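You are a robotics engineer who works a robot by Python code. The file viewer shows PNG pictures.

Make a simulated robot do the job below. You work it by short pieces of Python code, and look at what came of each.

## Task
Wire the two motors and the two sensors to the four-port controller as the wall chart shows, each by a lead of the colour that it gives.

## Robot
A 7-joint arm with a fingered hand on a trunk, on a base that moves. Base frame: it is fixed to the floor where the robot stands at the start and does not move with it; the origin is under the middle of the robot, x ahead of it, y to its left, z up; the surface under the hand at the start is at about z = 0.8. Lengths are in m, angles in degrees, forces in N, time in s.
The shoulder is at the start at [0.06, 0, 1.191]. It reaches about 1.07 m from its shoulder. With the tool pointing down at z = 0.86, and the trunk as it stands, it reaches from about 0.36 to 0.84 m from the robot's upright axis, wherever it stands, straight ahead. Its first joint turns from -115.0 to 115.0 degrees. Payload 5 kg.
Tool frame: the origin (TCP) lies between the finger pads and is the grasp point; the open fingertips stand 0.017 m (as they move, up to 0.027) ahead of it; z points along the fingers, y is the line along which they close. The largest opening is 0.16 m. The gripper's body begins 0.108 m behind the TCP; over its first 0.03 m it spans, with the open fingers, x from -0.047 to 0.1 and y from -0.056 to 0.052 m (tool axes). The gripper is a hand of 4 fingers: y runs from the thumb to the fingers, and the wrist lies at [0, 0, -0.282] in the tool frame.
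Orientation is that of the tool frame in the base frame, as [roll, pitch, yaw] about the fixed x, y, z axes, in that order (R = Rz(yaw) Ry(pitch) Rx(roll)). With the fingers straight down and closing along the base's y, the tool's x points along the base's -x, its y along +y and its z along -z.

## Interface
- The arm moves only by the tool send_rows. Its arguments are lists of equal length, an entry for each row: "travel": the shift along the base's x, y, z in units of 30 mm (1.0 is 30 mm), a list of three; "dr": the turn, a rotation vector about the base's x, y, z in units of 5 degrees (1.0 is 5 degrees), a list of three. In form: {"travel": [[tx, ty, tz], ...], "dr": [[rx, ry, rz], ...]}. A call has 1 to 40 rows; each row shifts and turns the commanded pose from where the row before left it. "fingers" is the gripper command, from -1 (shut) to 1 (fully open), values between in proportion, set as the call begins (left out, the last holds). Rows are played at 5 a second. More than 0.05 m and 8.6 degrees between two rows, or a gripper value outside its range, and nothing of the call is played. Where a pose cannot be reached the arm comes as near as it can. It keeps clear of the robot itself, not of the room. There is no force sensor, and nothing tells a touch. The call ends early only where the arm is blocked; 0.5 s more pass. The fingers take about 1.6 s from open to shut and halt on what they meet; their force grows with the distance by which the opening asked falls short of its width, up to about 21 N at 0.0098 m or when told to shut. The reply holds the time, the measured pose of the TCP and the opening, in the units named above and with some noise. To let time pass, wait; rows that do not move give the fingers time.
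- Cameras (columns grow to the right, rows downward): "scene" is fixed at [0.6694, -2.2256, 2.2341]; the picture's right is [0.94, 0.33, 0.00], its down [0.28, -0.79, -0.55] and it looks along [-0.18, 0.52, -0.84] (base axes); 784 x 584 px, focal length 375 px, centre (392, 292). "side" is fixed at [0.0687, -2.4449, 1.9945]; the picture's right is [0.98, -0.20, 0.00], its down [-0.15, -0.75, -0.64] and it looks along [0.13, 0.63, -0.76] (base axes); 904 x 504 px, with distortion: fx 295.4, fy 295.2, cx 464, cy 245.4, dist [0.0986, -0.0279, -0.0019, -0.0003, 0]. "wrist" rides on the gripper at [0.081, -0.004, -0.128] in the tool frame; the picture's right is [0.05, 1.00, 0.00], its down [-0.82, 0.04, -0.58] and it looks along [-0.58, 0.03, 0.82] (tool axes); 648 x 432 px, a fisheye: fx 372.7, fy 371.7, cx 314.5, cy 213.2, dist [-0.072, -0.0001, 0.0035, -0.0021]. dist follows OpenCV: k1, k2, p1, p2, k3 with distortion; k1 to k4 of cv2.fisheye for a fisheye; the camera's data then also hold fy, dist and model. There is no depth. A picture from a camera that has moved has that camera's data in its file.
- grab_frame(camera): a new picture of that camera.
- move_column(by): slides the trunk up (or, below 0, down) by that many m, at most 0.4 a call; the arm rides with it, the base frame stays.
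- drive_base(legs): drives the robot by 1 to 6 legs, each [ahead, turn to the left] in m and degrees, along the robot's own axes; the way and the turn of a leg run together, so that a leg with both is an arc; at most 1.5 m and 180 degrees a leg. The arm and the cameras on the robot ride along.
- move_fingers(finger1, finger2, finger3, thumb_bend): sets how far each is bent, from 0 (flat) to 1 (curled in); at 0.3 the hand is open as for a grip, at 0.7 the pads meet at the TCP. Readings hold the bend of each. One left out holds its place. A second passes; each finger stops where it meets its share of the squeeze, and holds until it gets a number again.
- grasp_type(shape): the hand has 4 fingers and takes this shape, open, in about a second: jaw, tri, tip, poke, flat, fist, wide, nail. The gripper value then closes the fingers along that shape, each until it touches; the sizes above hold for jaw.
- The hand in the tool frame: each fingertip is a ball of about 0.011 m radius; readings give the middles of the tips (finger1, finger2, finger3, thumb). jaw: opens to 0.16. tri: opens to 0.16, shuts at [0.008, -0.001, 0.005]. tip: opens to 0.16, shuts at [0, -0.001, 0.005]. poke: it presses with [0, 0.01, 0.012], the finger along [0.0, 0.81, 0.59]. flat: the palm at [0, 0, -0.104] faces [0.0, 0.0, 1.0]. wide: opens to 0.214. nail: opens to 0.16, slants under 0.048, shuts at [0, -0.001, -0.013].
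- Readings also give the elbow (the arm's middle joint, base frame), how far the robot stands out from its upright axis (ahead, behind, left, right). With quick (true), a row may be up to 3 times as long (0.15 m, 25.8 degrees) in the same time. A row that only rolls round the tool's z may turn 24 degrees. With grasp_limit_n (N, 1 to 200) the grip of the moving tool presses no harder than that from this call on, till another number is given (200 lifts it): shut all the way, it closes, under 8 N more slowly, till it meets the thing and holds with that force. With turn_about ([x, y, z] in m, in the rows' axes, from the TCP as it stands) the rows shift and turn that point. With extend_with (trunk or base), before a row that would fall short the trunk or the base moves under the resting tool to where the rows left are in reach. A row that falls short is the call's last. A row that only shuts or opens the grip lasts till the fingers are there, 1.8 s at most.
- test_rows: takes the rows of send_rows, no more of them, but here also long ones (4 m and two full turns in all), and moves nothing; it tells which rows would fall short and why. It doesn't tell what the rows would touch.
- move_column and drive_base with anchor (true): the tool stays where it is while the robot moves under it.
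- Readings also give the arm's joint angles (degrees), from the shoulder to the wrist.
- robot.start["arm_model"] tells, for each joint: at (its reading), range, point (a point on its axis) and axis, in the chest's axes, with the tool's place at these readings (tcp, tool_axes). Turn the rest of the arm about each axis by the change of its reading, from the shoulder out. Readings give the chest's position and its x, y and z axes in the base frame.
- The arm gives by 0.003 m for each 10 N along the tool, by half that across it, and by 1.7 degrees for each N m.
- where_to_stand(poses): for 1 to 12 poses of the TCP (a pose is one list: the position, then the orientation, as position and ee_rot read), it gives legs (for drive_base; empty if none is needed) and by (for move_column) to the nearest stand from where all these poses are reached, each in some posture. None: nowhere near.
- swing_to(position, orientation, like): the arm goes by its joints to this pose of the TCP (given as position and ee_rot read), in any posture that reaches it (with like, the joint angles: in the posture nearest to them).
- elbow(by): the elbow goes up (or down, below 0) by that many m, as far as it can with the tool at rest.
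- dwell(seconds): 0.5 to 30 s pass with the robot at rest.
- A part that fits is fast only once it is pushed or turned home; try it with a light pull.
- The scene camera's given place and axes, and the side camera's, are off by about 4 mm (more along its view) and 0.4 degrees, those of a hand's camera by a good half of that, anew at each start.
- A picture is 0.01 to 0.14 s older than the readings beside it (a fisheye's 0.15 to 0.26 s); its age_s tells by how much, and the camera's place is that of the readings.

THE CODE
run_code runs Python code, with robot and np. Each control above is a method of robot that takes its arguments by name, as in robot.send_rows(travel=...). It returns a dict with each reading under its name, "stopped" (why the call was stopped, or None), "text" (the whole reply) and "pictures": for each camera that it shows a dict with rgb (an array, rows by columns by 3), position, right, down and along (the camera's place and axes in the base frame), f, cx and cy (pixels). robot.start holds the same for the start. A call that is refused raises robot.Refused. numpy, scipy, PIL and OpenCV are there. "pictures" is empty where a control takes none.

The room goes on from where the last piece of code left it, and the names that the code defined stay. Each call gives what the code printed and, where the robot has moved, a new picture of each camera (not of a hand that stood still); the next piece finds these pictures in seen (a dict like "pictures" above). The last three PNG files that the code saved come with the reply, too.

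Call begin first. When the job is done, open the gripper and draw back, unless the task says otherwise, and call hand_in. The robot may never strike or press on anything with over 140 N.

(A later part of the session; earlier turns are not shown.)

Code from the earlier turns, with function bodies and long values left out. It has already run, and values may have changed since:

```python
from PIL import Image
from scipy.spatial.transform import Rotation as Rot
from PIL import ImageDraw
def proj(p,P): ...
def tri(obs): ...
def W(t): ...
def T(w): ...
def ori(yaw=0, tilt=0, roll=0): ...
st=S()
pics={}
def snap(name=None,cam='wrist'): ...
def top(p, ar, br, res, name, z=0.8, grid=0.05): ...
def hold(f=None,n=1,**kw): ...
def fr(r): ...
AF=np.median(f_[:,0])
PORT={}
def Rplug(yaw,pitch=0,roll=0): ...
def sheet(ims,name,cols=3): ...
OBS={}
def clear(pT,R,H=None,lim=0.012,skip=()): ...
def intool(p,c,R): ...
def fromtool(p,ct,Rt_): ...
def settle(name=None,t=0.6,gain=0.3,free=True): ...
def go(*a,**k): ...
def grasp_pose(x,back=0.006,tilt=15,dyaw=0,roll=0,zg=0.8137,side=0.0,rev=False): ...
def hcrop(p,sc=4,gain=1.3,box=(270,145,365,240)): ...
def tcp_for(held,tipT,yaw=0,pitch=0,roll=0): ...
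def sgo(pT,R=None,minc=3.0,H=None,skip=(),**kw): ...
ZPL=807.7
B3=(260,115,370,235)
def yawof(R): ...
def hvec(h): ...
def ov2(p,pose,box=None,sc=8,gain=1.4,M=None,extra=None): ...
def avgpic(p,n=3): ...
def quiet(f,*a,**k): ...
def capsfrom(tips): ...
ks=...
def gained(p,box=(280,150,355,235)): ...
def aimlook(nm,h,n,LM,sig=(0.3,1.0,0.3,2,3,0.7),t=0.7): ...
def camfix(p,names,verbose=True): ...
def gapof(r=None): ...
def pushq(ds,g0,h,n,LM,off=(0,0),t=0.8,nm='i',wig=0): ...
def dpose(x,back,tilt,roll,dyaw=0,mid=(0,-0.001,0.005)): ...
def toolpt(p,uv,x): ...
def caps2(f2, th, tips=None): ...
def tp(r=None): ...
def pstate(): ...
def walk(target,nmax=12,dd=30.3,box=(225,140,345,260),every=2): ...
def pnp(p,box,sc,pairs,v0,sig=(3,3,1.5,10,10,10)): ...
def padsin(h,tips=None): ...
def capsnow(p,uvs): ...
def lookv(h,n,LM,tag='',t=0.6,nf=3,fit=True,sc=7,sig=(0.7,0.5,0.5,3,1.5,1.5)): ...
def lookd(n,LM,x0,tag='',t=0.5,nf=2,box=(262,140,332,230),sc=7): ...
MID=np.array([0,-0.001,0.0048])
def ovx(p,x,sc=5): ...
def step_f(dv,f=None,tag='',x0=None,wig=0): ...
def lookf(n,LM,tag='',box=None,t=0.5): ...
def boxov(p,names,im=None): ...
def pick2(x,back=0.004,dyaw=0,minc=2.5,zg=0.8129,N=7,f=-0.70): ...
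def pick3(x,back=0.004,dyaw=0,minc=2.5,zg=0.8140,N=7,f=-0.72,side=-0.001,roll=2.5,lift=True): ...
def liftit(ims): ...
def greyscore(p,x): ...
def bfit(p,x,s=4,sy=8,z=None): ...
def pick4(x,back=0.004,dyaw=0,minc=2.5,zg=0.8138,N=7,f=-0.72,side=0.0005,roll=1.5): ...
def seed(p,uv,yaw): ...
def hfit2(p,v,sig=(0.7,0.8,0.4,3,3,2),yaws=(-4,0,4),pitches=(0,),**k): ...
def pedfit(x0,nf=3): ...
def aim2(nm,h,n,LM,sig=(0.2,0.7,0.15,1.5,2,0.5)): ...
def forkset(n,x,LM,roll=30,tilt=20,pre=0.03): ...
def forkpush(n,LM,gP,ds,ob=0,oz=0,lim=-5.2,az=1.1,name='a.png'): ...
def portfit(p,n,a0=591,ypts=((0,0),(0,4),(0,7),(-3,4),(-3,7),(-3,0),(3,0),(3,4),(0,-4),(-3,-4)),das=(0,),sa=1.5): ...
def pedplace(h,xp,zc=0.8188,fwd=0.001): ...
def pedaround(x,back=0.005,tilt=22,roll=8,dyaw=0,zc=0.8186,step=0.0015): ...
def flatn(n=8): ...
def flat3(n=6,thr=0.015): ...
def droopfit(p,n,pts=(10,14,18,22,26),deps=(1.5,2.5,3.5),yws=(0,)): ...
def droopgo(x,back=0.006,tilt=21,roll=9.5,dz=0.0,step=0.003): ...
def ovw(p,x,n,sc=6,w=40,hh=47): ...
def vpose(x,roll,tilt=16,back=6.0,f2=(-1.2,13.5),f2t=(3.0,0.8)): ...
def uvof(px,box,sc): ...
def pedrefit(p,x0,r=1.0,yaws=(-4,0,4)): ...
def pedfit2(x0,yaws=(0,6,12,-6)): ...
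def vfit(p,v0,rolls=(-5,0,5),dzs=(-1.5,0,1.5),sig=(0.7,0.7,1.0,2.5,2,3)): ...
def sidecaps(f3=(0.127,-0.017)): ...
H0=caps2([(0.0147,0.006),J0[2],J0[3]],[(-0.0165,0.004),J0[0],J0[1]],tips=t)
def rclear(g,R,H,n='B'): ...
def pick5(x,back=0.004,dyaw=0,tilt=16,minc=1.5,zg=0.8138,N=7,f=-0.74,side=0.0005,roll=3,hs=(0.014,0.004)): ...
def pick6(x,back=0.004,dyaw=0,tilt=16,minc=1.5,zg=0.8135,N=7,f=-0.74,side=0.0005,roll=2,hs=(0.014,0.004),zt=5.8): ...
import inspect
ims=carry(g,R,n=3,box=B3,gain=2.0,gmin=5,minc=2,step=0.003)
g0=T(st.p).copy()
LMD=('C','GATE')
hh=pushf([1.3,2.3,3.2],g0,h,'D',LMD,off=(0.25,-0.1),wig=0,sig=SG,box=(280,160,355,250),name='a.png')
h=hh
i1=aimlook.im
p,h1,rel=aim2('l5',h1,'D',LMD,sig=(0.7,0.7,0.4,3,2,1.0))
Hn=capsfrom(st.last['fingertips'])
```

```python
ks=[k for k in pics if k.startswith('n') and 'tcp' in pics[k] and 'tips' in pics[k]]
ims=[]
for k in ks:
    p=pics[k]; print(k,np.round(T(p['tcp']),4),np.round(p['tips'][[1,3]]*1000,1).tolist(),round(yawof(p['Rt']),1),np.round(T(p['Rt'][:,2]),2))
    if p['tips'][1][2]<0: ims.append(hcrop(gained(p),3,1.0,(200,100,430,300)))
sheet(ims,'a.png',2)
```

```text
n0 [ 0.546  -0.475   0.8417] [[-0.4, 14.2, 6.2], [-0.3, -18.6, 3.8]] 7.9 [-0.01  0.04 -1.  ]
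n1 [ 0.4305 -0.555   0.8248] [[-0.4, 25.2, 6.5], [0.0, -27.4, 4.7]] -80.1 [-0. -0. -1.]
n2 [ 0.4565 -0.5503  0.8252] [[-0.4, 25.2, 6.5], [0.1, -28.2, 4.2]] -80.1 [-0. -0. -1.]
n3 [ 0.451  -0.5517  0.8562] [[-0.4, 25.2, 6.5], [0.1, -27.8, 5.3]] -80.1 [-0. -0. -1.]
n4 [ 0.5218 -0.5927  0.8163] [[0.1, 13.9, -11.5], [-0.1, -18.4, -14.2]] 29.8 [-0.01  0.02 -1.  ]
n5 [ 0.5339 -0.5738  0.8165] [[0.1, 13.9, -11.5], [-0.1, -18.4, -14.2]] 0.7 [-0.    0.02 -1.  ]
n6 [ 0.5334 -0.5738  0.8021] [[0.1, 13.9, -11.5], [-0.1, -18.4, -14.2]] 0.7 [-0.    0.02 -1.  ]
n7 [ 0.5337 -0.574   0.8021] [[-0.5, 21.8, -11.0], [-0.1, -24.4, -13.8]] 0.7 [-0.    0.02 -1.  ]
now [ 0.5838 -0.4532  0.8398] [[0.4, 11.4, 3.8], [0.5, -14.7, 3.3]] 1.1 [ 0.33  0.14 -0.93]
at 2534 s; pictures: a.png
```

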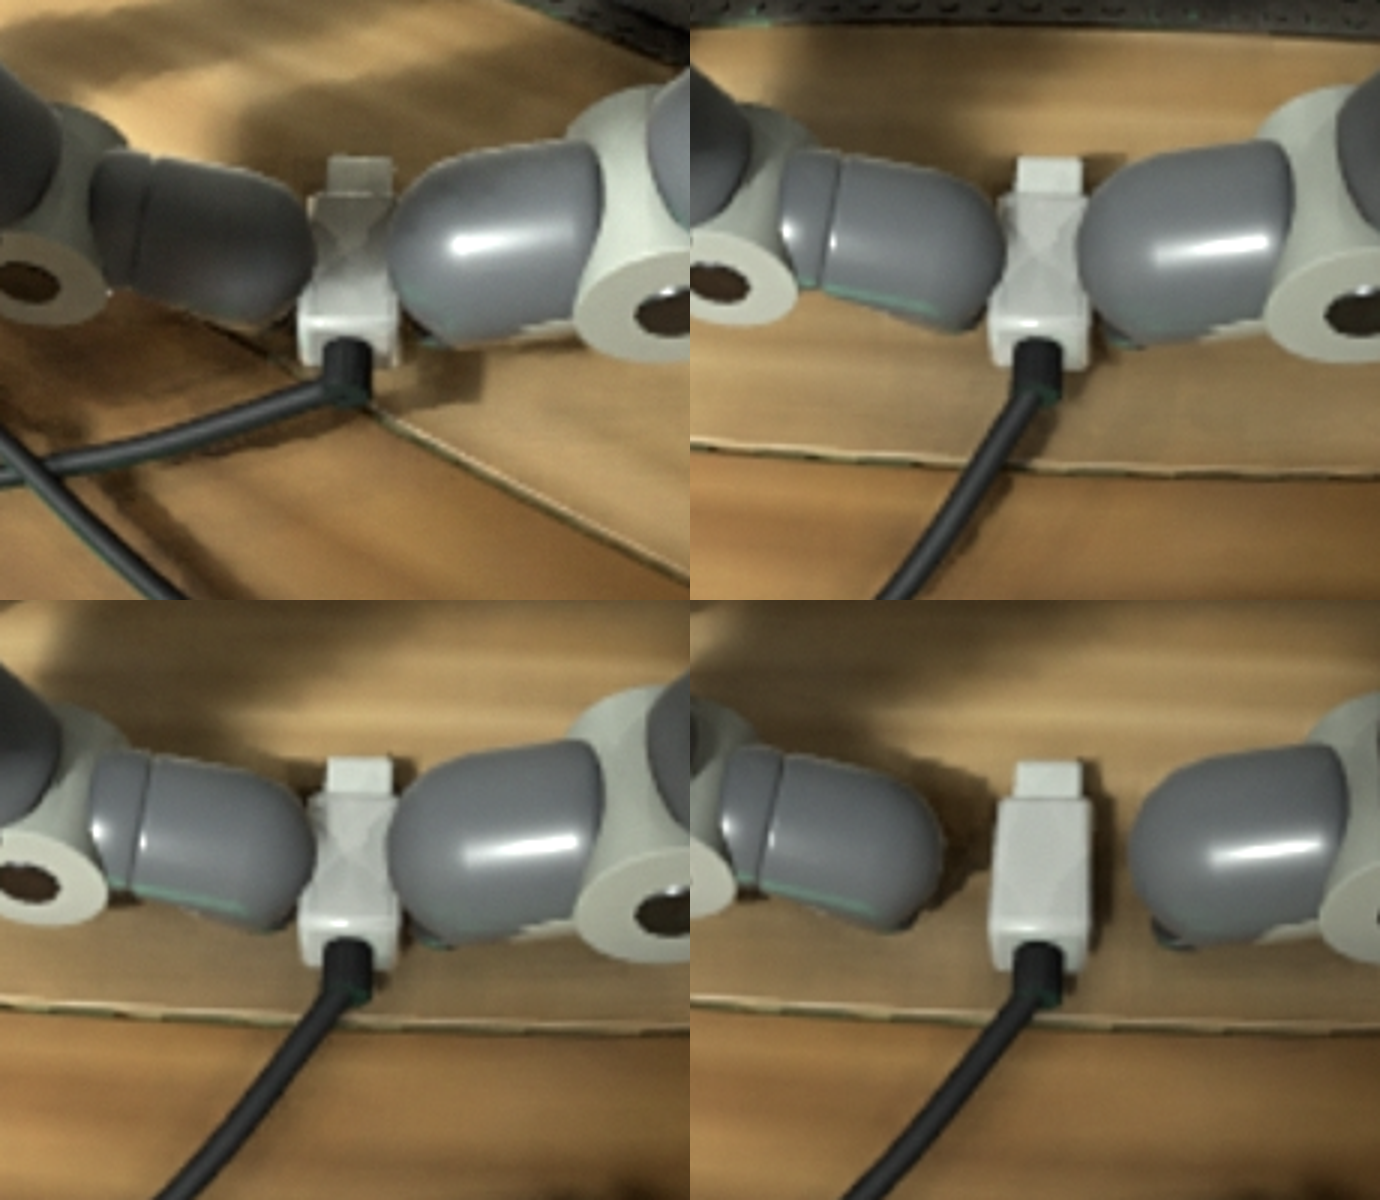

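```python
for k,(c,hh_,Rb) in OBS.items(): print(k,np.round(c-hh_,3),np.round(c+hh_,3),'' if np.allclose(Rb,np.eye(3)) else 'rot')
go(T(st.p)+[-0.012,0,0.01],step=0.004); sgo([0.55,-0.46,0.90],step=0.02,minc=2)
hold(None,1,grasp_limit_n=200); st.last=robot.grasp_type(shape='tip'); fr(st.last)
```

```text
table [ 0.335 -0.66   0.77 ] [0.705 0.48  0.802] 
wall [ 0.712 -2.     0.   ] [0.9 1.  2.5] 
sidewall [-1.   0.5  0. ] [1.  0.7 2.5] 
plate [ 0.609 -0.65   0.8  ] [ 0.69  -0.175  0.806] 
ctrl [ 0.606 -0.473  0.8  ] [ 0.688 -0.35   0.87 ] 
buttons [ 0.62  -0.465  0.8  ] [ 0.68  -0.41   0.875] 
BELT [ 0.606 -0.235  0.8  ] [ 0.63  -0.208  0.853] 
BELTlab [ 0.607 -0.246  0.852] [ 0.611 -0.197  0.876] 
BELTbody [ 0.612 -0.238  0.8  ] [ 0.695 -0.206  0.866] 
LIFT [ 0.606 -0.31   0.8  ] [ 0.63  -0.283  0.853] 
LIFTlab [ 0.607 -0.321  0.852] [ 0.611 -0.272  0.876] 
LIFTbody [ 0.612 -0.313  0.8  ] [ 0.695 -0.281  0.866] 
GATE [ 0.606 -0.54   0.8  ] [ 0.63  -0.513  0.853] 
GATElab [ 0.607 -0.551  0.852] [ 0.611 -0.502  0.876] 
GATEbody [ 0.612 -0.542  0.8  ] [ 0.695 -0.51   0.866] 
LOAD [ 0.606 -0.614  0.8  ] [ 0.63  -0.587  0.853] 
LOADlab [ 0.607 -0.625  0.852] [ 0.611 -0.576  0.876] 
LOADbody [ 0.612 -0.617  0.8  ] [ 0.695 -0.585  0.866] 
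red [ 0.552 -0.254  0.8  ] [ 0.561 -0.14   0.837] 
redtab [ 0.553 -0.21   0.8  ] [ 0.558 -0.185  0.847] 
yel [ 0.521 -0.292  0.8  ] [ 0.529 -0.11   0.837] 
yeltab [ 0.521 -0.21   0.8  ] [ 0.529 -0.18   0.845] 
pallet [ 0.43  -0.252  0.8  ] [ 0.56  -0.148  0.816] 
roller [ 0.45  -0.422  0.8  ] [ 0.474 -0.326  0.834] rot
tray [ 0.51  -0.088  0.8  ] [0.615 0.075 0.84 ] 
conv [ 0.355 -0.098  0.8  ] [0.505 0.128 0.86 ] 
clearbox [0.365 0.228 0.8  ] [0.505 0.425 0.86 ] 
blue [0.63 0.24 0.8 ] [0.68  0.42  0.845] 
axle [ 0.459 -0.435  0.818] [ 0.465 -0.313  0.826] rot
cradle [ 0.44  -0.414  0.8  ] [ 0.484 -0.338  0.818] rot
plA [ 0.585 -0.376  0.831] [ 0.606 -0.363  0.842] 
btA [ 0.579 -0.373  0.834] [ 0.585 -0.367  0.84 ] 
plLIFT [ 0.585 -0.303  0.831] [ 0.606 -0.29   0.842] 
btLIFT [ 0.579 -0.3    0.833] [ 0.585 -0.294  0.839] 
plB [ 0.585 -0.404  0.831] [ 0.606 -0.391  0.842] 
btB [ 0.579 -0.401  0.834] [ 0.585 -0.395  0.84 ] 
plLOAD [ 0.585 -0.607  0.832] [ 0.606 -0.594  0.843] 
btLOAD [ 0.579 -0.604  0.835] [ 0.585 -0.598  0.841] 
w 0.062 bend [0.01, 0.55, 0.01, 0.54] tips [[0.0303, 0.1246, -0.0149], [0.0001, 0.0413, 0.0067], [-0.0302, 0.125, -0.0147], [0.0005, -0.0439, 0.0052]] None
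at 2537 s; pictures: scene, wrist, side
```

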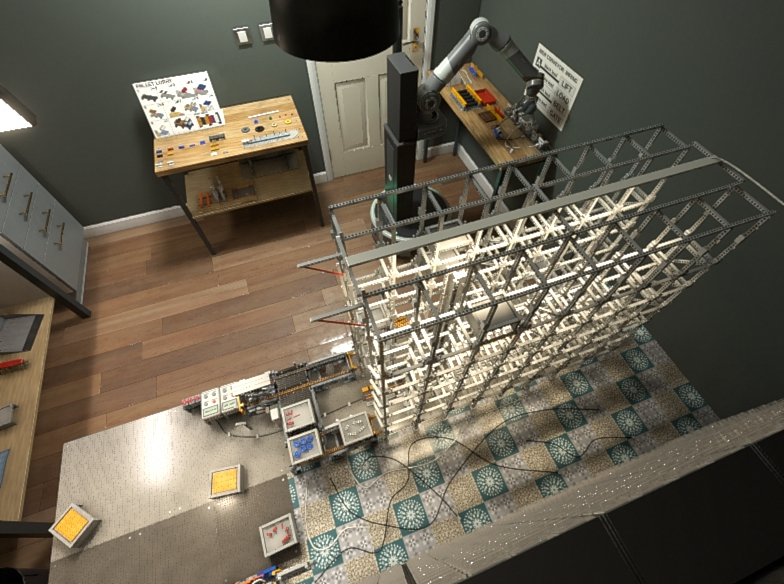

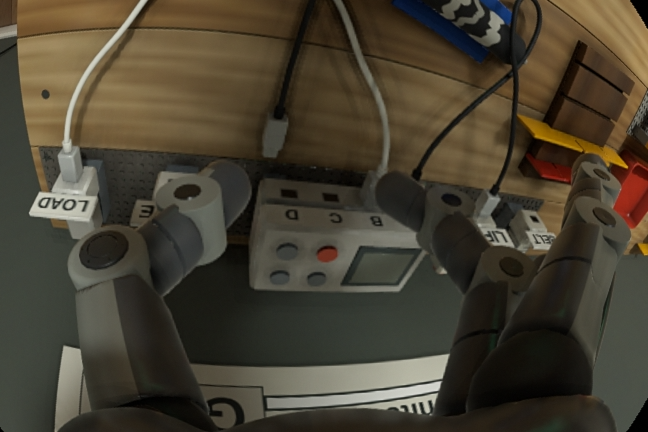

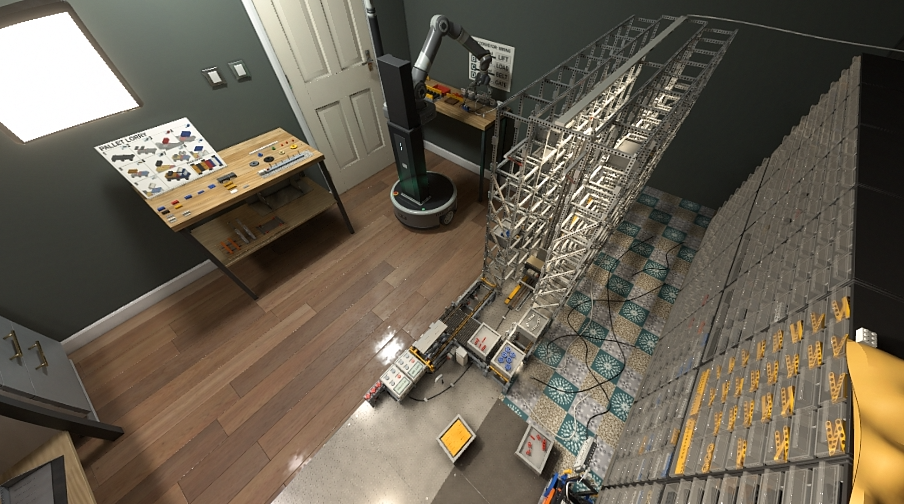

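```python
hold(1,3)
sgo([0.44,-0.46,0.95],ori(0,0,0),step=0.025,astep=6,minc=3); pA=avgpic(quiet(settle,'ovA_'),2)
top(gained(pA),(0.33,0.66),(-0.68,-0.25),0.0004,'a.png',z=0.806,grid=0.05)
sgo([0.50,-0.23,0.93],ori(0,0,0),step=0.025,astep=6,minc=3); pB=avgpic(quiet(settle,'ovB_'),2)
Image.fromarray(gained(pB)['rgb'].astype(np.uint8)).rotate(180).resize((1296,864)).save('b.png')
```

```text
at 2543 s; pictures: scene, wrist, side, a.png, b.png
```

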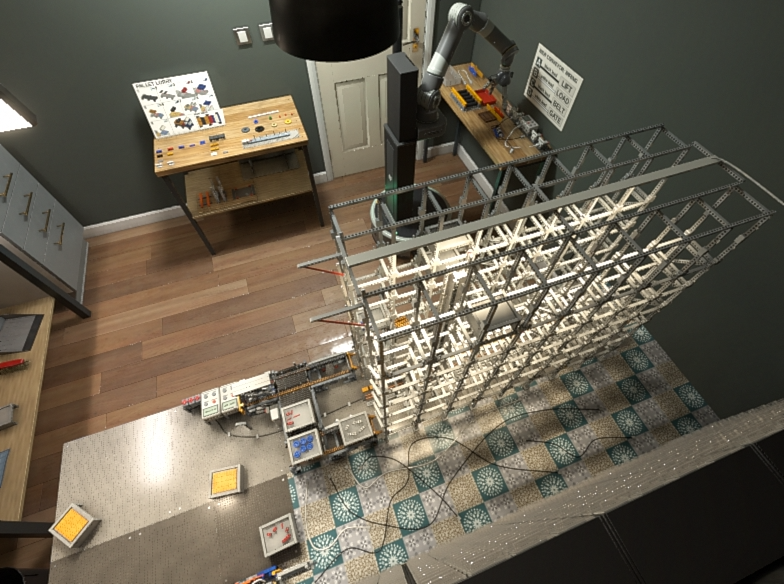

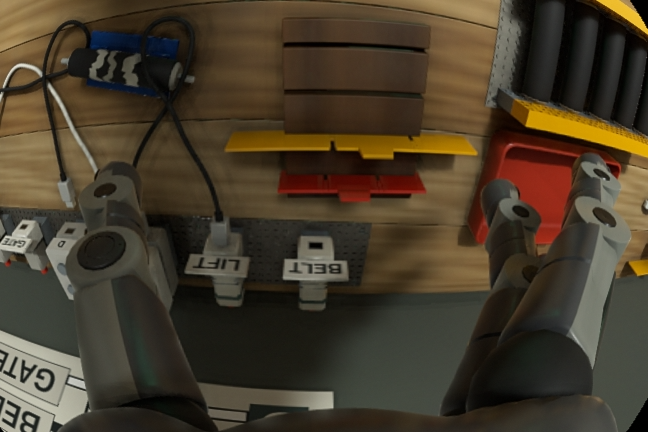

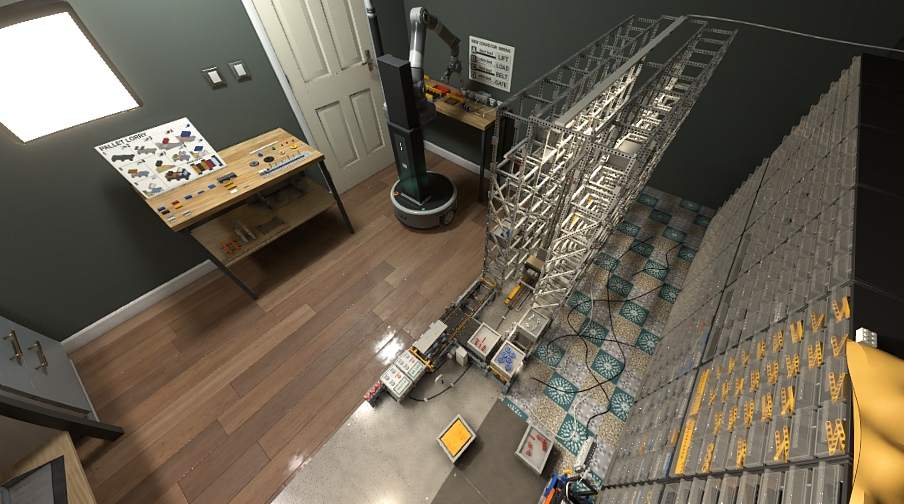

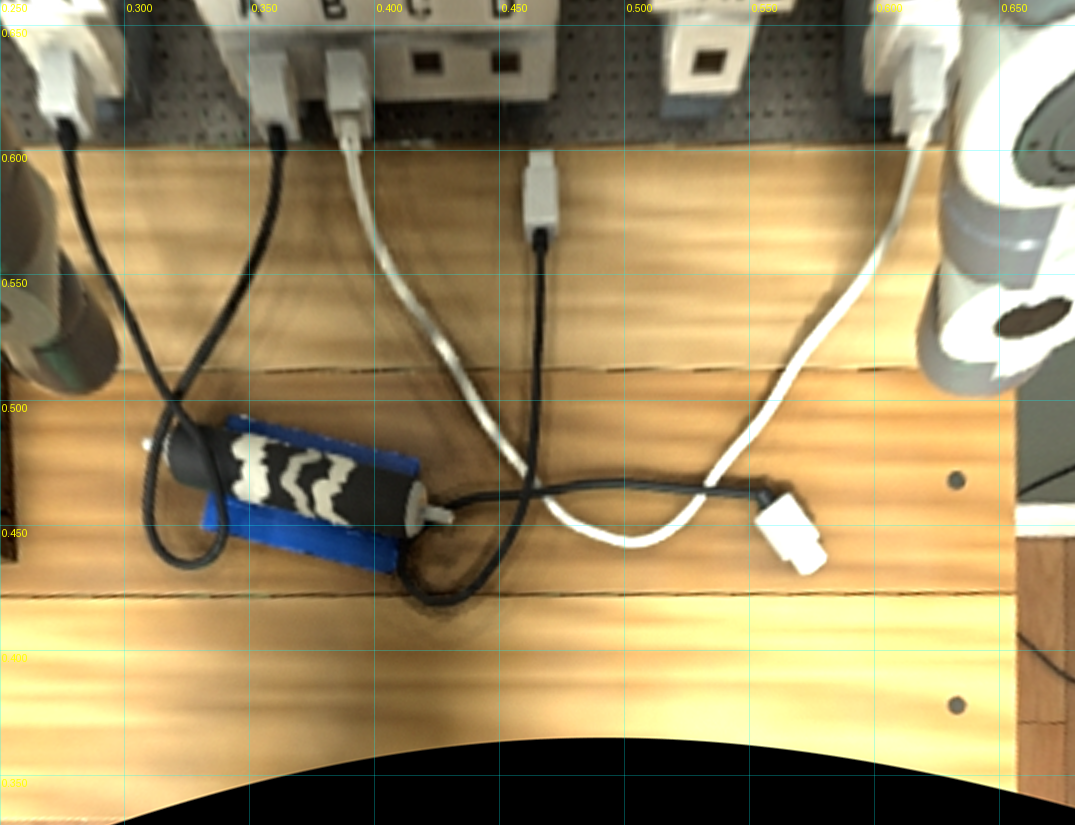

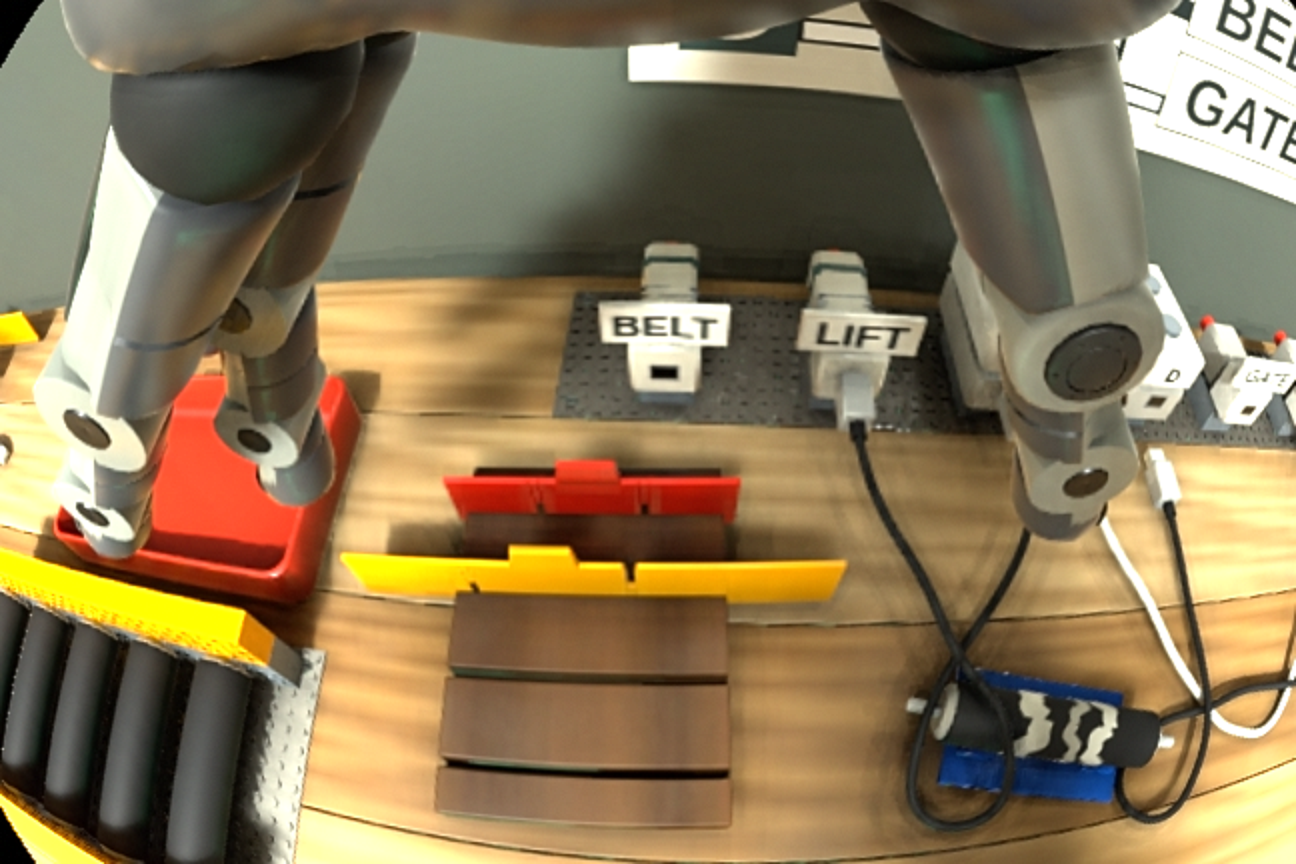

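```python
VP=[]
for pos,yw in (([0.43,-0.252,0.875],0),([0.40,-0.28,0.86],45),([0.45,-0.30,0.875],90)):
    sgo([pos[0],pos[1],0.92],ori(yw,0,0),step=0.025,astep=7,minc=3); sgo(pos,ori(yw,0,0),step=0.015,minc=3); VP.append(avgpic(quiet(settle,'rk%d'%yw),3))
ims=[]
for p in VP:
    c=proj(p,W([0.43,-0.252,0.816])).astype(int); print(c); bx=(c[0]-60,c[1]-60,c[0]+60,c[1]+60)
    im=Image.fromarray(gained(p)['rgb'].astype(np.uint8)).crop(bx).resize((600,600),Image.BICUBIC); d=ImageDraw.Draw(im)
    for k in range(0,121,10):
        d.line([(k*5,0),(k*5,8)],fill=(0,255,0)); d.text((k*5+2,8),str(bx[0]+k),fill=(0,255,0)); d.line([(0,k*5),(8,k*5)],fill=(0,255,0)); d.text((10,k*5),str(bx[1]+k),fill=(0,255,0))
    ims.append(im)
sheet(ims,'a.png',3)
```

```text
[312 137]
[307 214]
[343 211]
at 2554 s; pictures: scene, wrist, side, a.png
```

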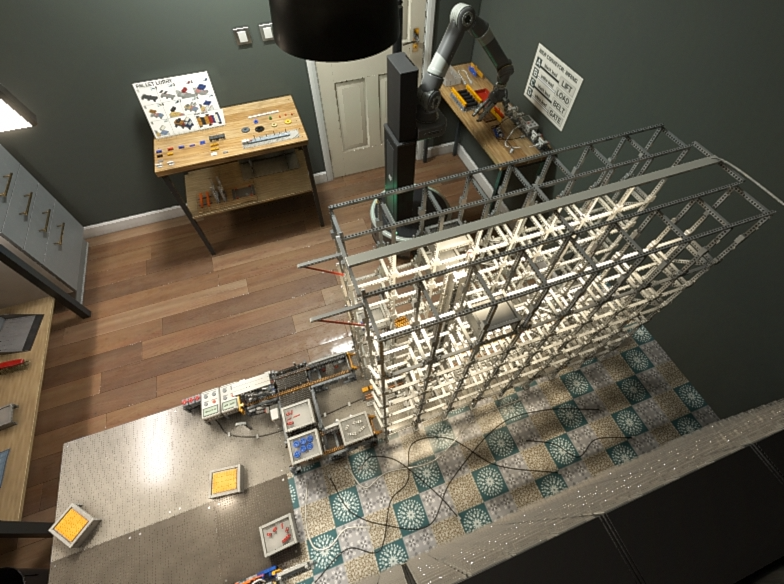

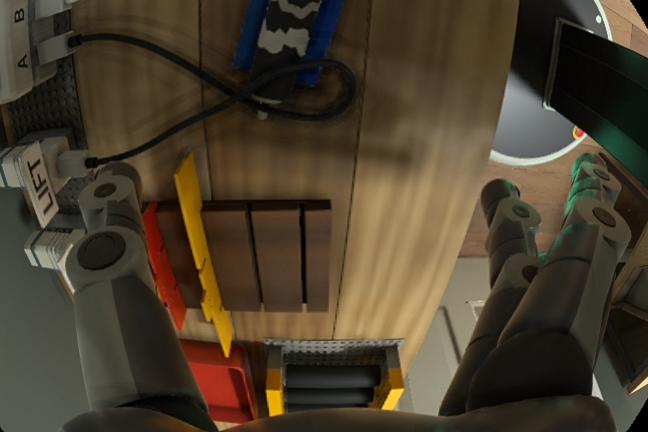

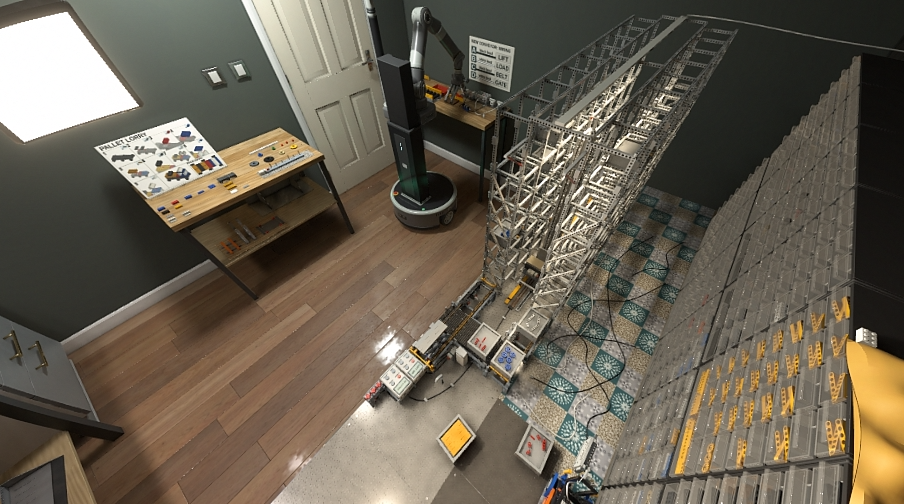

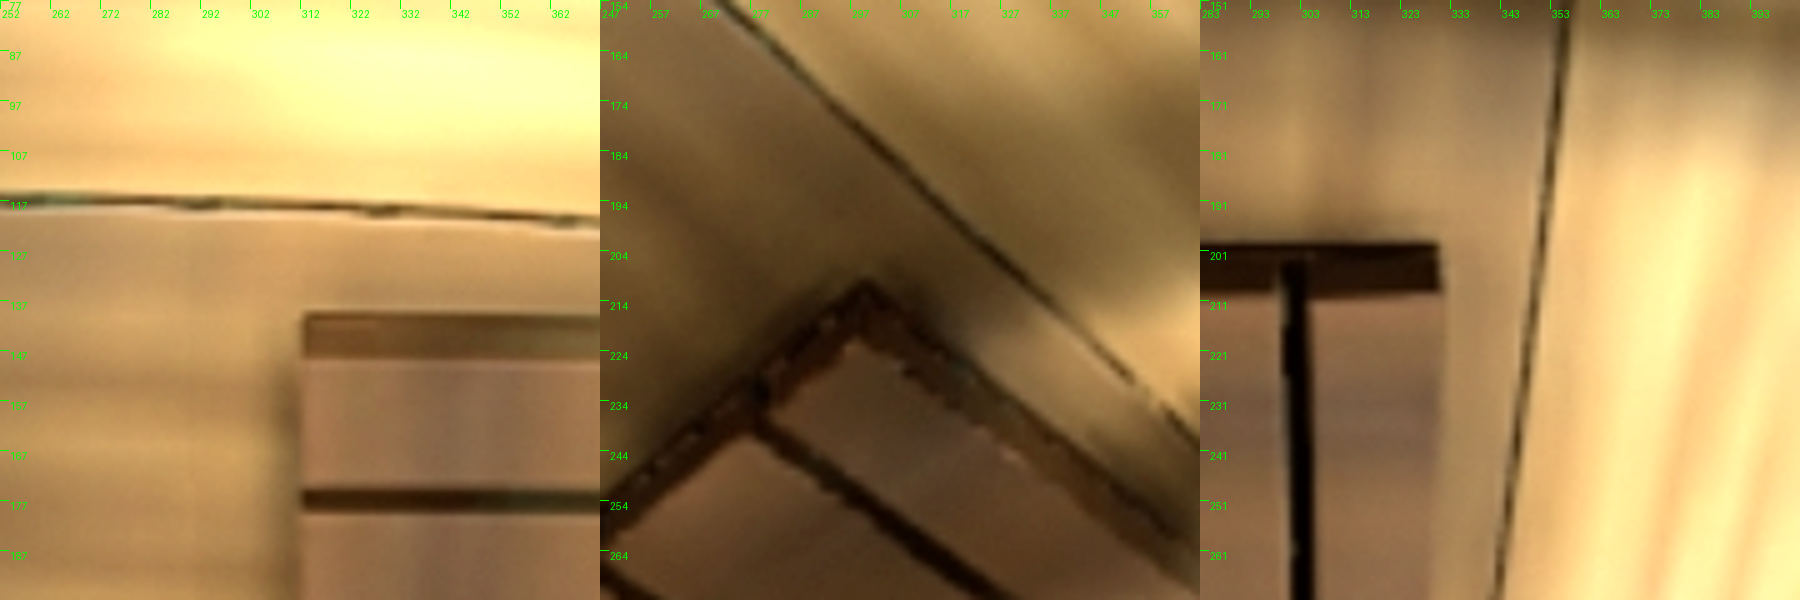

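```python
Xt,e=tri(list(zip(VP,[np.array(u) for u in [(312.1,148.5),(298.5,221.1),(330.7,208.9)]]))); print('top',np.round(T(Xt),4),e)
Xb,e=tri(list(zip(VP,[np.array(u) for u in [(312.5,139.1),(299.5,209.5),(330.1,199.1)]]))); print('bot',np.round(T(Xb),4),e)
top(gained(VP[1]),(0.42,0.50),(-0.28,-0.19),0.0001,'a.png',z=T(Xt)[2],grid=0.01)
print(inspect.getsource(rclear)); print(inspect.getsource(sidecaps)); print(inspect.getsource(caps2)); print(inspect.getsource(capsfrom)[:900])
```

```text
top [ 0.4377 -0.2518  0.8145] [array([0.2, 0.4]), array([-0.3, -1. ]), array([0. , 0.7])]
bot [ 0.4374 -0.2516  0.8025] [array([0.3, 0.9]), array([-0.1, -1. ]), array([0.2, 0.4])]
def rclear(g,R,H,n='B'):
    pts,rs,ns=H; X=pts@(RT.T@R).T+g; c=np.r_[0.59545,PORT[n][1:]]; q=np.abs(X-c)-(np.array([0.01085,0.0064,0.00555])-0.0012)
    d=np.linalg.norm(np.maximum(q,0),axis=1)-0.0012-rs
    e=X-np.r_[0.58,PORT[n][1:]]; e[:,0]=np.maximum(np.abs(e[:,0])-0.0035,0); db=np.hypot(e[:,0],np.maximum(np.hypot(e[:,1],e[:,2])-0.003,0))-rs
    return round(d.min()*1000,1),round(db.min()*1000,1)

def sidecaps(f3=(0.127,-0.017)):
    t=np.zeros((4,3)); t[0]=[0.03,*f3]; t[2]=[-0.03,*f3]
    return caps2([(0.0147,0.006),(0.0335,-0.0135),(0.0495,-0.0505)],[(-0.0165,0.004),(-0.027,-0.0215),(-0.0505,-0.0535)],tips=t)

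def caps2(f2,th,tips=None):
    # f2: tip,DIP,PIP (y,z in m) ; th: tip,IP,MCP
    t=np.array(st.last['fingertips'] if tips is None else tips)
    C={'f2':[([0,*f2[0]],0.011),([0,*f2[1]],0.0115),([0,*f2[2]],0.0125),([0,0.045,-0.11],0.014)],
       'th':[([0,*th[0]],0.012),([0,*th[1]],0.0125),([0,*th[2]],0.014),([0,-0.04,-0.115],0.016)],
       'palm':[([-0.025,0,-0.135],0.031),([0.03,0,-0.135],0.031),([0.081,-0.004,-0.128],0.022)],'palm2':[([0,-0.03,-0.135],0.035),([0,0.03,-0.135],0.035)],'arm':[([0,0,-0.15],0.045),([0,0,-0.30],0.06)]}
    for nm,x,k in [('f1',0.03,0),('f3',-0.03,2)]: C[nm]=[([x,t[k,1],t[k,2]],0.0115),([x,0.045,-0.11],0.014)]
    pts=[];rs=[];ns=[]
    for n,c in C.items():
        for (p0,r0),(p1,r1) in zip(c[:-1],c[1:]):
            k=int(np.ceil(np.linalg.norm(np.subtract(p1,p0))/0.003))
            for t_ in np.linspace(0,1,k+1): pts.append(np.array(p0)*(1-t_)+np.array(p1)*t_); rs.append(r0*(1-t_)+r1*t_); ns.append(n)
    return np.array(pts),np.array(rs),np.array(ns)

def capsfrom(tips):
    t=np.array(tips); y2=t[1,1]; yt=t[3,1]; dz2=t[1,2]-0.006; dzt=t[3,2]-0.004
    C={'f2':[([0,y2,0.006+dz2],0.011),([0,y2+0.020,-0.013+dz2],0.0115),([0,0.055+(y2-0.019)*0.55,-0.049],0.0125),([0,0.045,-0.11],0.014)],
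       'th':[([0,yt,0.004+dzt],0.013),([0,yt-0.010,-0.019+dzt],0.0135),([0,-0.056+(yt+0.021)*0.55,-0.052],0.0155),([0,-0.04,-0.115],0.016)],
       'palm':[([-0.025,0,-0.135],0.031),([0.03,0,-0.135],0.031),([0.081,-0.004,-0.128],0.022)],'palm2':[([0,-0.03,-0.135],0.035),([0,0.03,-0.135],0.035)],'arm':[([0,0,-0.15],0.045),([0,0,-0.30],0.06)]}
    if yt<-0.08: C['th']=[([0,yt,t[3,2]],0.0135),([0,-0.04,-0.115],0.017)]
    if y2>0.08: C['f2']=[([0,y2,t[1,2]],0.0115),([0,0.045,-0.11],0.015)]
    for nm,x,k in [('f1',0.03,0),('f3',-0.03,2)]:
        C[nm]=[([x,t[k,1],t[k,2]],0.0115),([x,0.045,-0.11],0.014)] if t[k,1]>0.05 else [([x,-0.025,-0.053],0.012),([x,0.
at 2554 s; pictures: a.png
```

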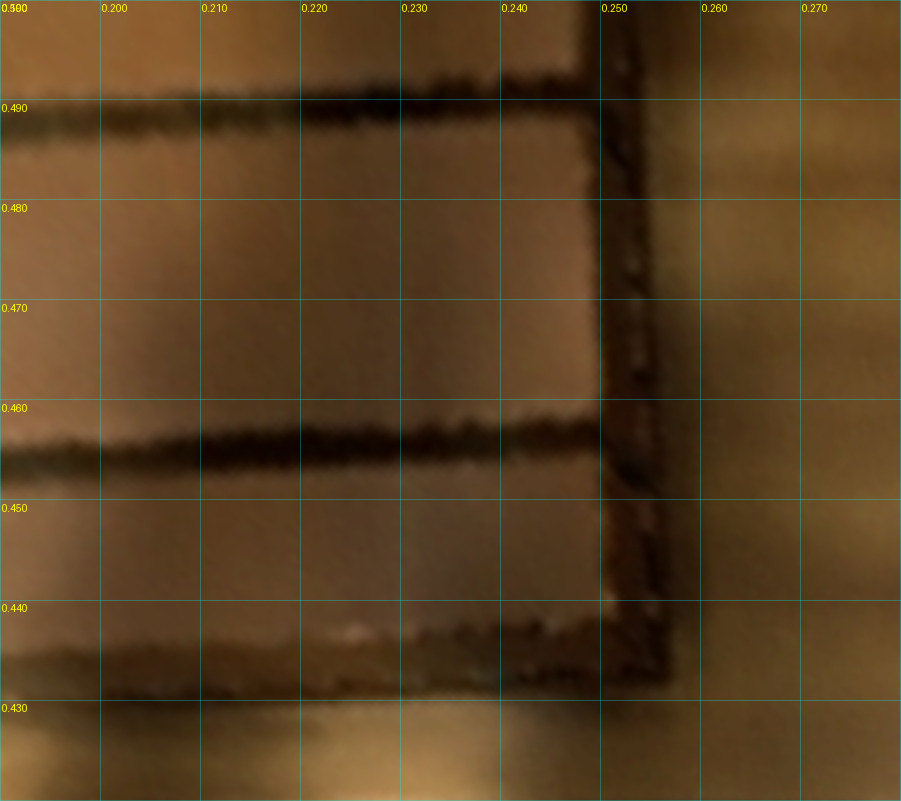

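```python
RK=np.array([0.4377,-0.2518,0.8145]); RKY=48
Rr=Rot.from_euler('z',3,degrees=True).as_matrix(); OBS['pallet']=(np.r_[RK[:2],0]+Rr@np.array([0.065,0.051,0])+[0,0,0.807],np.array([0.065,0.051,0.0075]),Rr)
def bootcaps(f3=(0.127,-0.017)):
    t=np.zeros((4,3)); t[0]=[0.03,*f3]; t[2]=[-0.03,*f3]
    return caps2([(0.0122,0.0057),(0.0315,-0.0132),(0.0485,-0.0503)],[(-0.0148,0.0037),(-0.026,-0.0215),(-0.050,-0.0535)],tips=t)
HB=bootcaps(); print(MID)
for n,nb in (('C','B'),):
  for tilt in (10,20,28):
    for roll in (10,15,20,25,30):
        out=[]
        for d in (0.0037,0.0081):
            x=np.r_[(AF+d-0.01895)*1000,PORT[n][1:]*1000,0,0,0]; g,R=dpose(x,0.01085+0.0068,tilt,roll,mid=(0,-0.0013,0.0047))
            out.append((rclear(g,R,HB,nb),clear(g,R,HB,lim=0.003,skip=('plB','btB'))))
        print(n,tilt,roll,[(float(a),float(b)) for (a,b),c in out],[c for _,c in out])
for n in ('BELT','GATE'):
  for tilt in (0,10,20,28):
    for roll in (0,10,20):
        out=[]
        for d in (-0.002,0.0081):
            x=np.r_[(AF+d-0.01895)*1000,PORT[n][1:]*1000,0,0,0]; g,R=dpose(x,0.01085+0.0068,tilt,roll,mid=(0,-0.0013,0.0047))
            out.append(clear(g,R,HB,lim=0.003))
        print(n,tilt,roll,out)
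```

```text
[ 0.     -0.001   0.0048]
C 10 10 [(2.1, -0.8), (-1.8, -1.6)] [{'f3/LIFTlab': 0.7}, {'f3/LIFTlab': -1.6}]
C 10 15 [(2.5, 0.4), (-1.1, -0.2)] [{}, {}]
C 10 20 [(3.1, 1.5), (-0.3, 1.0)] [{}, {}]
C 10 25 [(3.6, 2.4), (0.4, 2.1)] [{}, {}]
C 10 30 [(4.1, 3.2), (1.1, 2.9)] [{}, {}]
C 20 10 [(2.5, -0.6), (-1.4, -1.7)] [{}, {}]
C 20 15 [(2.8, 0.5), (-0.8, -0.3)] [{}, {}]
C 20 20 [(3.2, 1.5), (-0.2, 1.0)] [{}, {}]
C 20 25 [(3.6, 2.4), (0.5, 2.0)] [{}, {}]
C 20 30 [(4.0, 3.2), (1.0, 2.9)] [{}, {}]
C 28 10 [(2.7, -0.6), (-1.1, -1.9)] [{}, {}]
C 28 15 [(2.9, 0.5), (-0.6, -0.4)] [{}, {}]
C 28 20 [(3.2, 1.5), (-0.1, 0.9)] [{}, {}]
C 28 25 [(3.5, 2.4), (0.5, 2.0)] [{}, {}]
C 28 30 [(3.9, 3.2), (0.9, 2.9)] [{}, {}]
BELT 0 0 [{'f2/red': -4.4, 'th/red': -5.3, 'f2/redtab': -1.6}, {}]
BELT 0 10 [{'f2/red': -4.3, 'th/red': -5.4, 'f2/redtab': -1.5}, {}]
BELT 0 20 [{'f2/red': -3.8, 'th/red': -5.4, 'f2/redtab': -1.5}, {}]
BELT 10 0 [{'f2/red': -4.7, 'th/red': -5.5, 'f2/redtab': -3.7, 'f1/tray': 1.8}, {'f1/tray': 1.8}]
BELT 10 10 [{'f2/red': -4.1, 'th/red': -6.1, 'f2/redtab': -3.0}, {}]
BELT 10 20 [{'f2/red': -3.7, 'th/red': -6.9, 'f2/redtab': -2.4}, {'th/red': 2.9}]
BELT 20 0 [{'f2/red': -5.2, 'th/red': -6.2, 'f2/redtab': -6.1, 'f1/tray': -3.3}, {'f1/tray': -3.3}]
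BELT 20 10 [{'f2/red': -4.2, 'th/red': -7.2, 'f2/redtab': -4.5}, {'th/red': 2.1}]
BELT 20 20 [{'f2/red': -3.5, 'th/red': -8.4, 'f2/redtab': -3.5}, {'th/red': 0.6}]
BELT 28 0 [{'f2/red': -5.7, 'th/red': -6.6, 'f2/redtab': -8.1, 'f1/yel': 2.8, 'f1/tray': -5.9}, {'th/red': 2.1, 'f2/redtab': 0.8, 'f1/tray': -5.9}]
BELT 28 10 [{'f2/red': -4.4, 'th/red': -8.0, 'f2/redtab': -6.0}, {'th/red': 0.5}]
BELT 28 20 [{'f2/red': -3.4, 'th/red': -9.8, 'f2/redtab': -4.4}, {'th/red': -1.7}]
GATE 0 0 [{'f3/ctrl': -3.2}, {'f3/ctrl': -13.2, 'f3/buttons': 0.3}]
GATE 0 10 [{'f3/ctrl': 2.3}, {'f3/ctrl': -0.7}]
GATE 0 20 [{}, {}]
GATE 10 0 [{'f3/ctrl': 1.3}, {'f3/ctrl': -8.8}]
GATE 10 10 [{}, {}]
GATE 10 20 [{}, {}]
GATE 20 0 [{}, {'f3/ctrl': -3.8}]
GATE 20 10 [{}, {}]
GATE 20 20 [{}, {}]
GATE 28 0 [{}, {'f3/ctrl': 0.7}]
GATE 28 10 [{}, {}]
GATE 28 20 [{}, {}]
at 2554 s; pictures: none, as the robot has not moved
```

```python
sgo([0.45,-0.32,0.92],step=0.02,minc=3); sgo([0.555,-0.467,0.92],ori(15,0,0),step=0.025,astep=7,minc=3); hold(-0.6,3,grasp_limit_n=200)
sgo([0.56,-0.467,0.875],ori(15,0,0),step=0.02,minc=3)
p=avgpic(quiet(settle,'k2'),3); x=bfit(p,[580,-466.5,ZPL,0,0,0],s=5,sy=8); ovw(p,x,'D').save('a.png'); print(st.last['bend'],st.last['fingertips'])
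t=np.array(st.last['fingertips']); 
def pickcaps(y2=0.024,yt=-0.027,f3=(0.113,-0.006)):
    t=np.array([[0.03,*f3],[0,y2,0.0065],[-0.03,*f3],[0,yt,0.0045]]); return capsfrom(t)
for dy in (0,8,12,16,20,25):
    g,R=grasp_pose(x,back=0.0045,tilt=0,dyaw=dy,zg=0.8138,side=0.0005,roll=2.5)
    print(dy,{k:v for k,v in clear(g,R,pickcaps(),lim=0.005).items() if 'table' not in k},{k:v for k,v in clear(g,R,pickcaps(f3=(0.125,-0.015)),lim=0.005).items() if 'table' not in k and 'f3' in k})
```

```text
bfit [ 579.5 -465.8  807.7   -0.7] grey 0.35 n 44 med 0.21
[0.01, 0.62, 0.01, 0.62] [[0.0303, 0.1246, -0.0149], [-0.0002, 0.0264, 0.006], [-0.0297, 0.1251, -0.0148], [-0.0001, -0.0293, 0.0037]]
0 {'f3/ctrl': -12.2, 'f3/plA': -10.4} {'f3/ctrl': -12.2, 'f3/plA': 2.2}
8 {'f3/ctrl': -0.4, 'f3/plA': -8.1, 'f3/btA': -1.1} {'f3/ctrl': 1.2, 'f3/plA': 4.6}
12 {'th/GATElab': 4.4, 'f3/plA': -7.3, 'f3/btA': -3.1} {}
16 {'th/GATE': 2.8, 'th/GATElab': 0.2, 'f3/plA': -3.0, 'f3/btA': -2.6} {}
20 {'th/GATE': -0.7, 'th/GATElab': -3.9, 'th/GATEbody': 1.2, 'f3/plA': 3.5, 'f3/btA': 0.7} {}
25 {'th/GATE': -4.8, 'th/GATElab': -8.9, 'th/GATEbody': -3.7} {}
at 2563 s; pictures: scene, wrist, side, a.png
```

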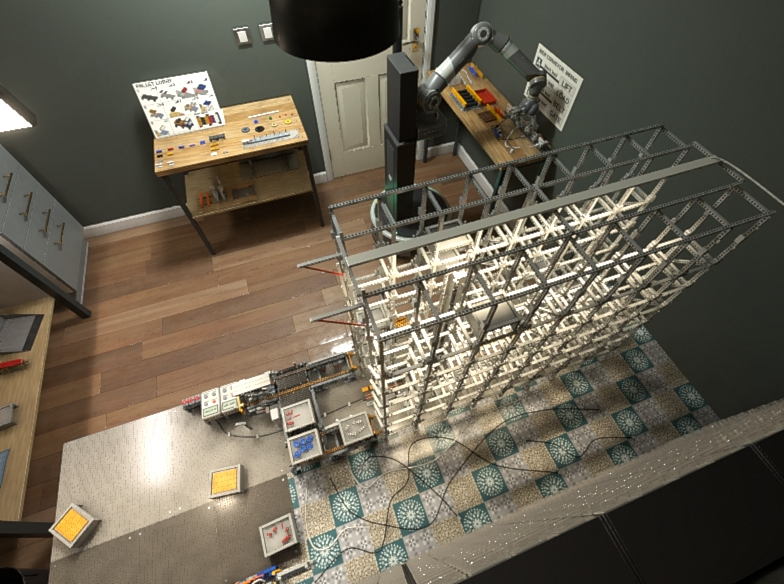

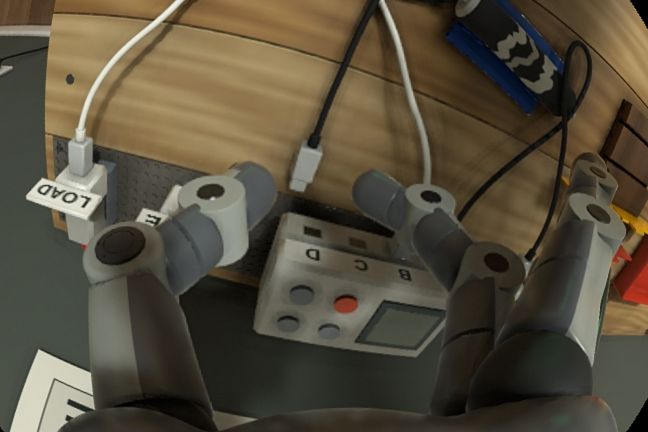

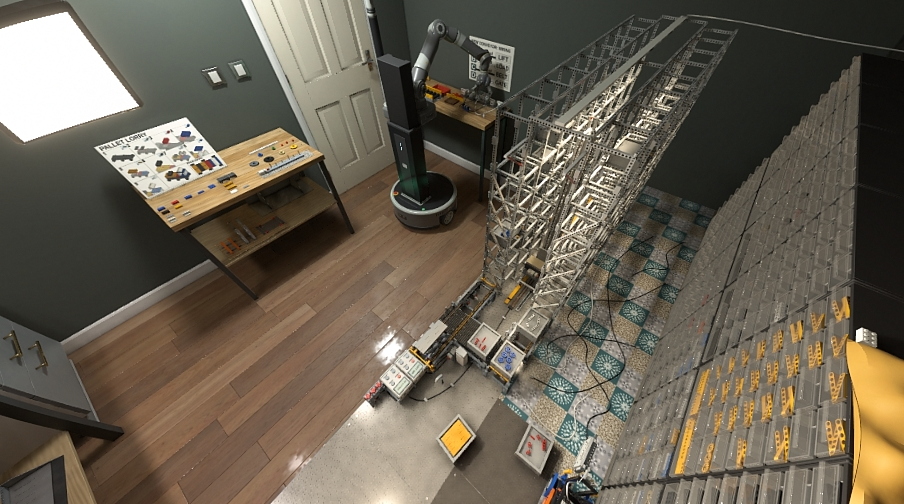

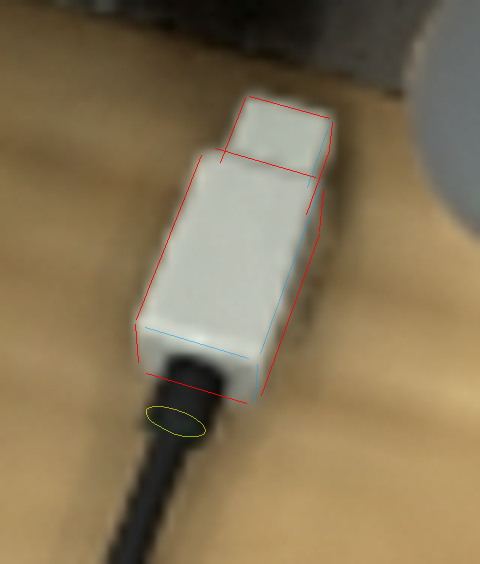

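```python
def pick7(x,back=0.004,dyaw=0,minc=1.5,zg=0.8138,f=-0.72,fc=-0.90,side=0.0005,roll=2.5,hs=(0.014,0.004),zt=6.0):
    hold(f,3,grasp_limit_n=200); ims=[]
    for hgt in hs:
        g,R=grasp_pose(x,back=back,tilt=0,dyaw=dyaw,zg=zg,side=side,roll=roll)
        sgo(g+[0,0,hgt],R,step=0.015 if hgt>0.01 else 0.004,astep=5,minc=minc if hgt>0.01 else -2.5); p=avgpic(quiet(settle,'d1',gain=0.3 if hgt>0.01 else 0),2); e=T(p['meas']-st.p)
        x=bfit(p,x,s=3 if hgt>0.01 else 2,sy=4)
    g,R=grasp_pose(x,back=back,tilt=0,dyaw=dyaw,zg=zg,side=side,roll=roll)
    sgo(g-np.clip(e*0.5,-0.001,0.001),R,step=0.002,minc=-3)
    for k in range(2):
        p=avgpic(quiet(settle,'dn',gain=0,free=False),2); x=bfit(p,x,s=1,sy=0)
        h0=intool(p,W(x[:3]/1000),Rplug(*x[3:])); pd=padsin(h0); zm=(pd[0][2]+pd[1][2])/2; print('before',np.round(hvec(h0),1),*pd,'dev',np.round(p['dev'],1))
        if zm<zt+0.5 or k==1: break
        go(T(st.p)+[0,0,-min(zm-zt,1.2)/1000],step=0.001)
    ims=[ov2(gained(p),fromtool(p,*h0),box=B3,sc=4,gain=1.0)]
    hold(fc,2); print('gap',gapof(),st.last['bend']); ims.append(hcrop(gained(snap()),4,1.0,B3)); pick7.h0=h0; pick7.ims=ims
    return h0
g,R=grasp_pose(x,back=0.0045,tilt=0,dyaw=12,zg=0.8138,side=0.0005,roll=2.5); hold(-0.72,2)
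sgo(g+[-0.012,0,0.05],R,step=0.01,minc=2)
h0=pick7(x,back=0.0045,dyaw=12,minc=1.0); sheet(pick7.ims,'a.png',4)
```

```text
clear {'th/GATElab': 5.5}
bfit [ 579.2 -466.   807.7   -1.2] grey 0.39 n 50 med 0.36
clear {'th/GATElab': 5.0, 'th/table': 2.0, 'f2/table': 5.2, 'f3/plA': 7.8}
bfit [ 578.5 -465.1  807.7   -0.2] grey 0.40 n 46 med 0.23
clear {'f2/table': 1.1, 'th/table': -2.1, 'th/GATElab': 5.4, 'f3/plA': 6.0, 'th/GATE': 7.5}
bfit [ 577.9 -465.9  807.7    5.5] grey 0.30 n 30 med 0.26
before [-4.3 -0.3 11.7  0.2 -6.2 -2.3] [-6.2 21.2  7.1] [ -1.9 -24.9   6. ] dev [-0.  -2.   0.8]
bfit [ 578.3 -466.4  807.7    3.2] grey 0.32 n 34 med 0.27
before [-5.  -1.1 12.9  0.2 -8.4 -2.2] [-7.9 21.6  8.2] [ -1.7 -24.3   7.2] dev [-0.5 -1.9  2.5]
gap 4.7 [0.14, 0.69, 0.12, 0.67]
at 2573 s; pictures: scene, wrist, side, a.png
```

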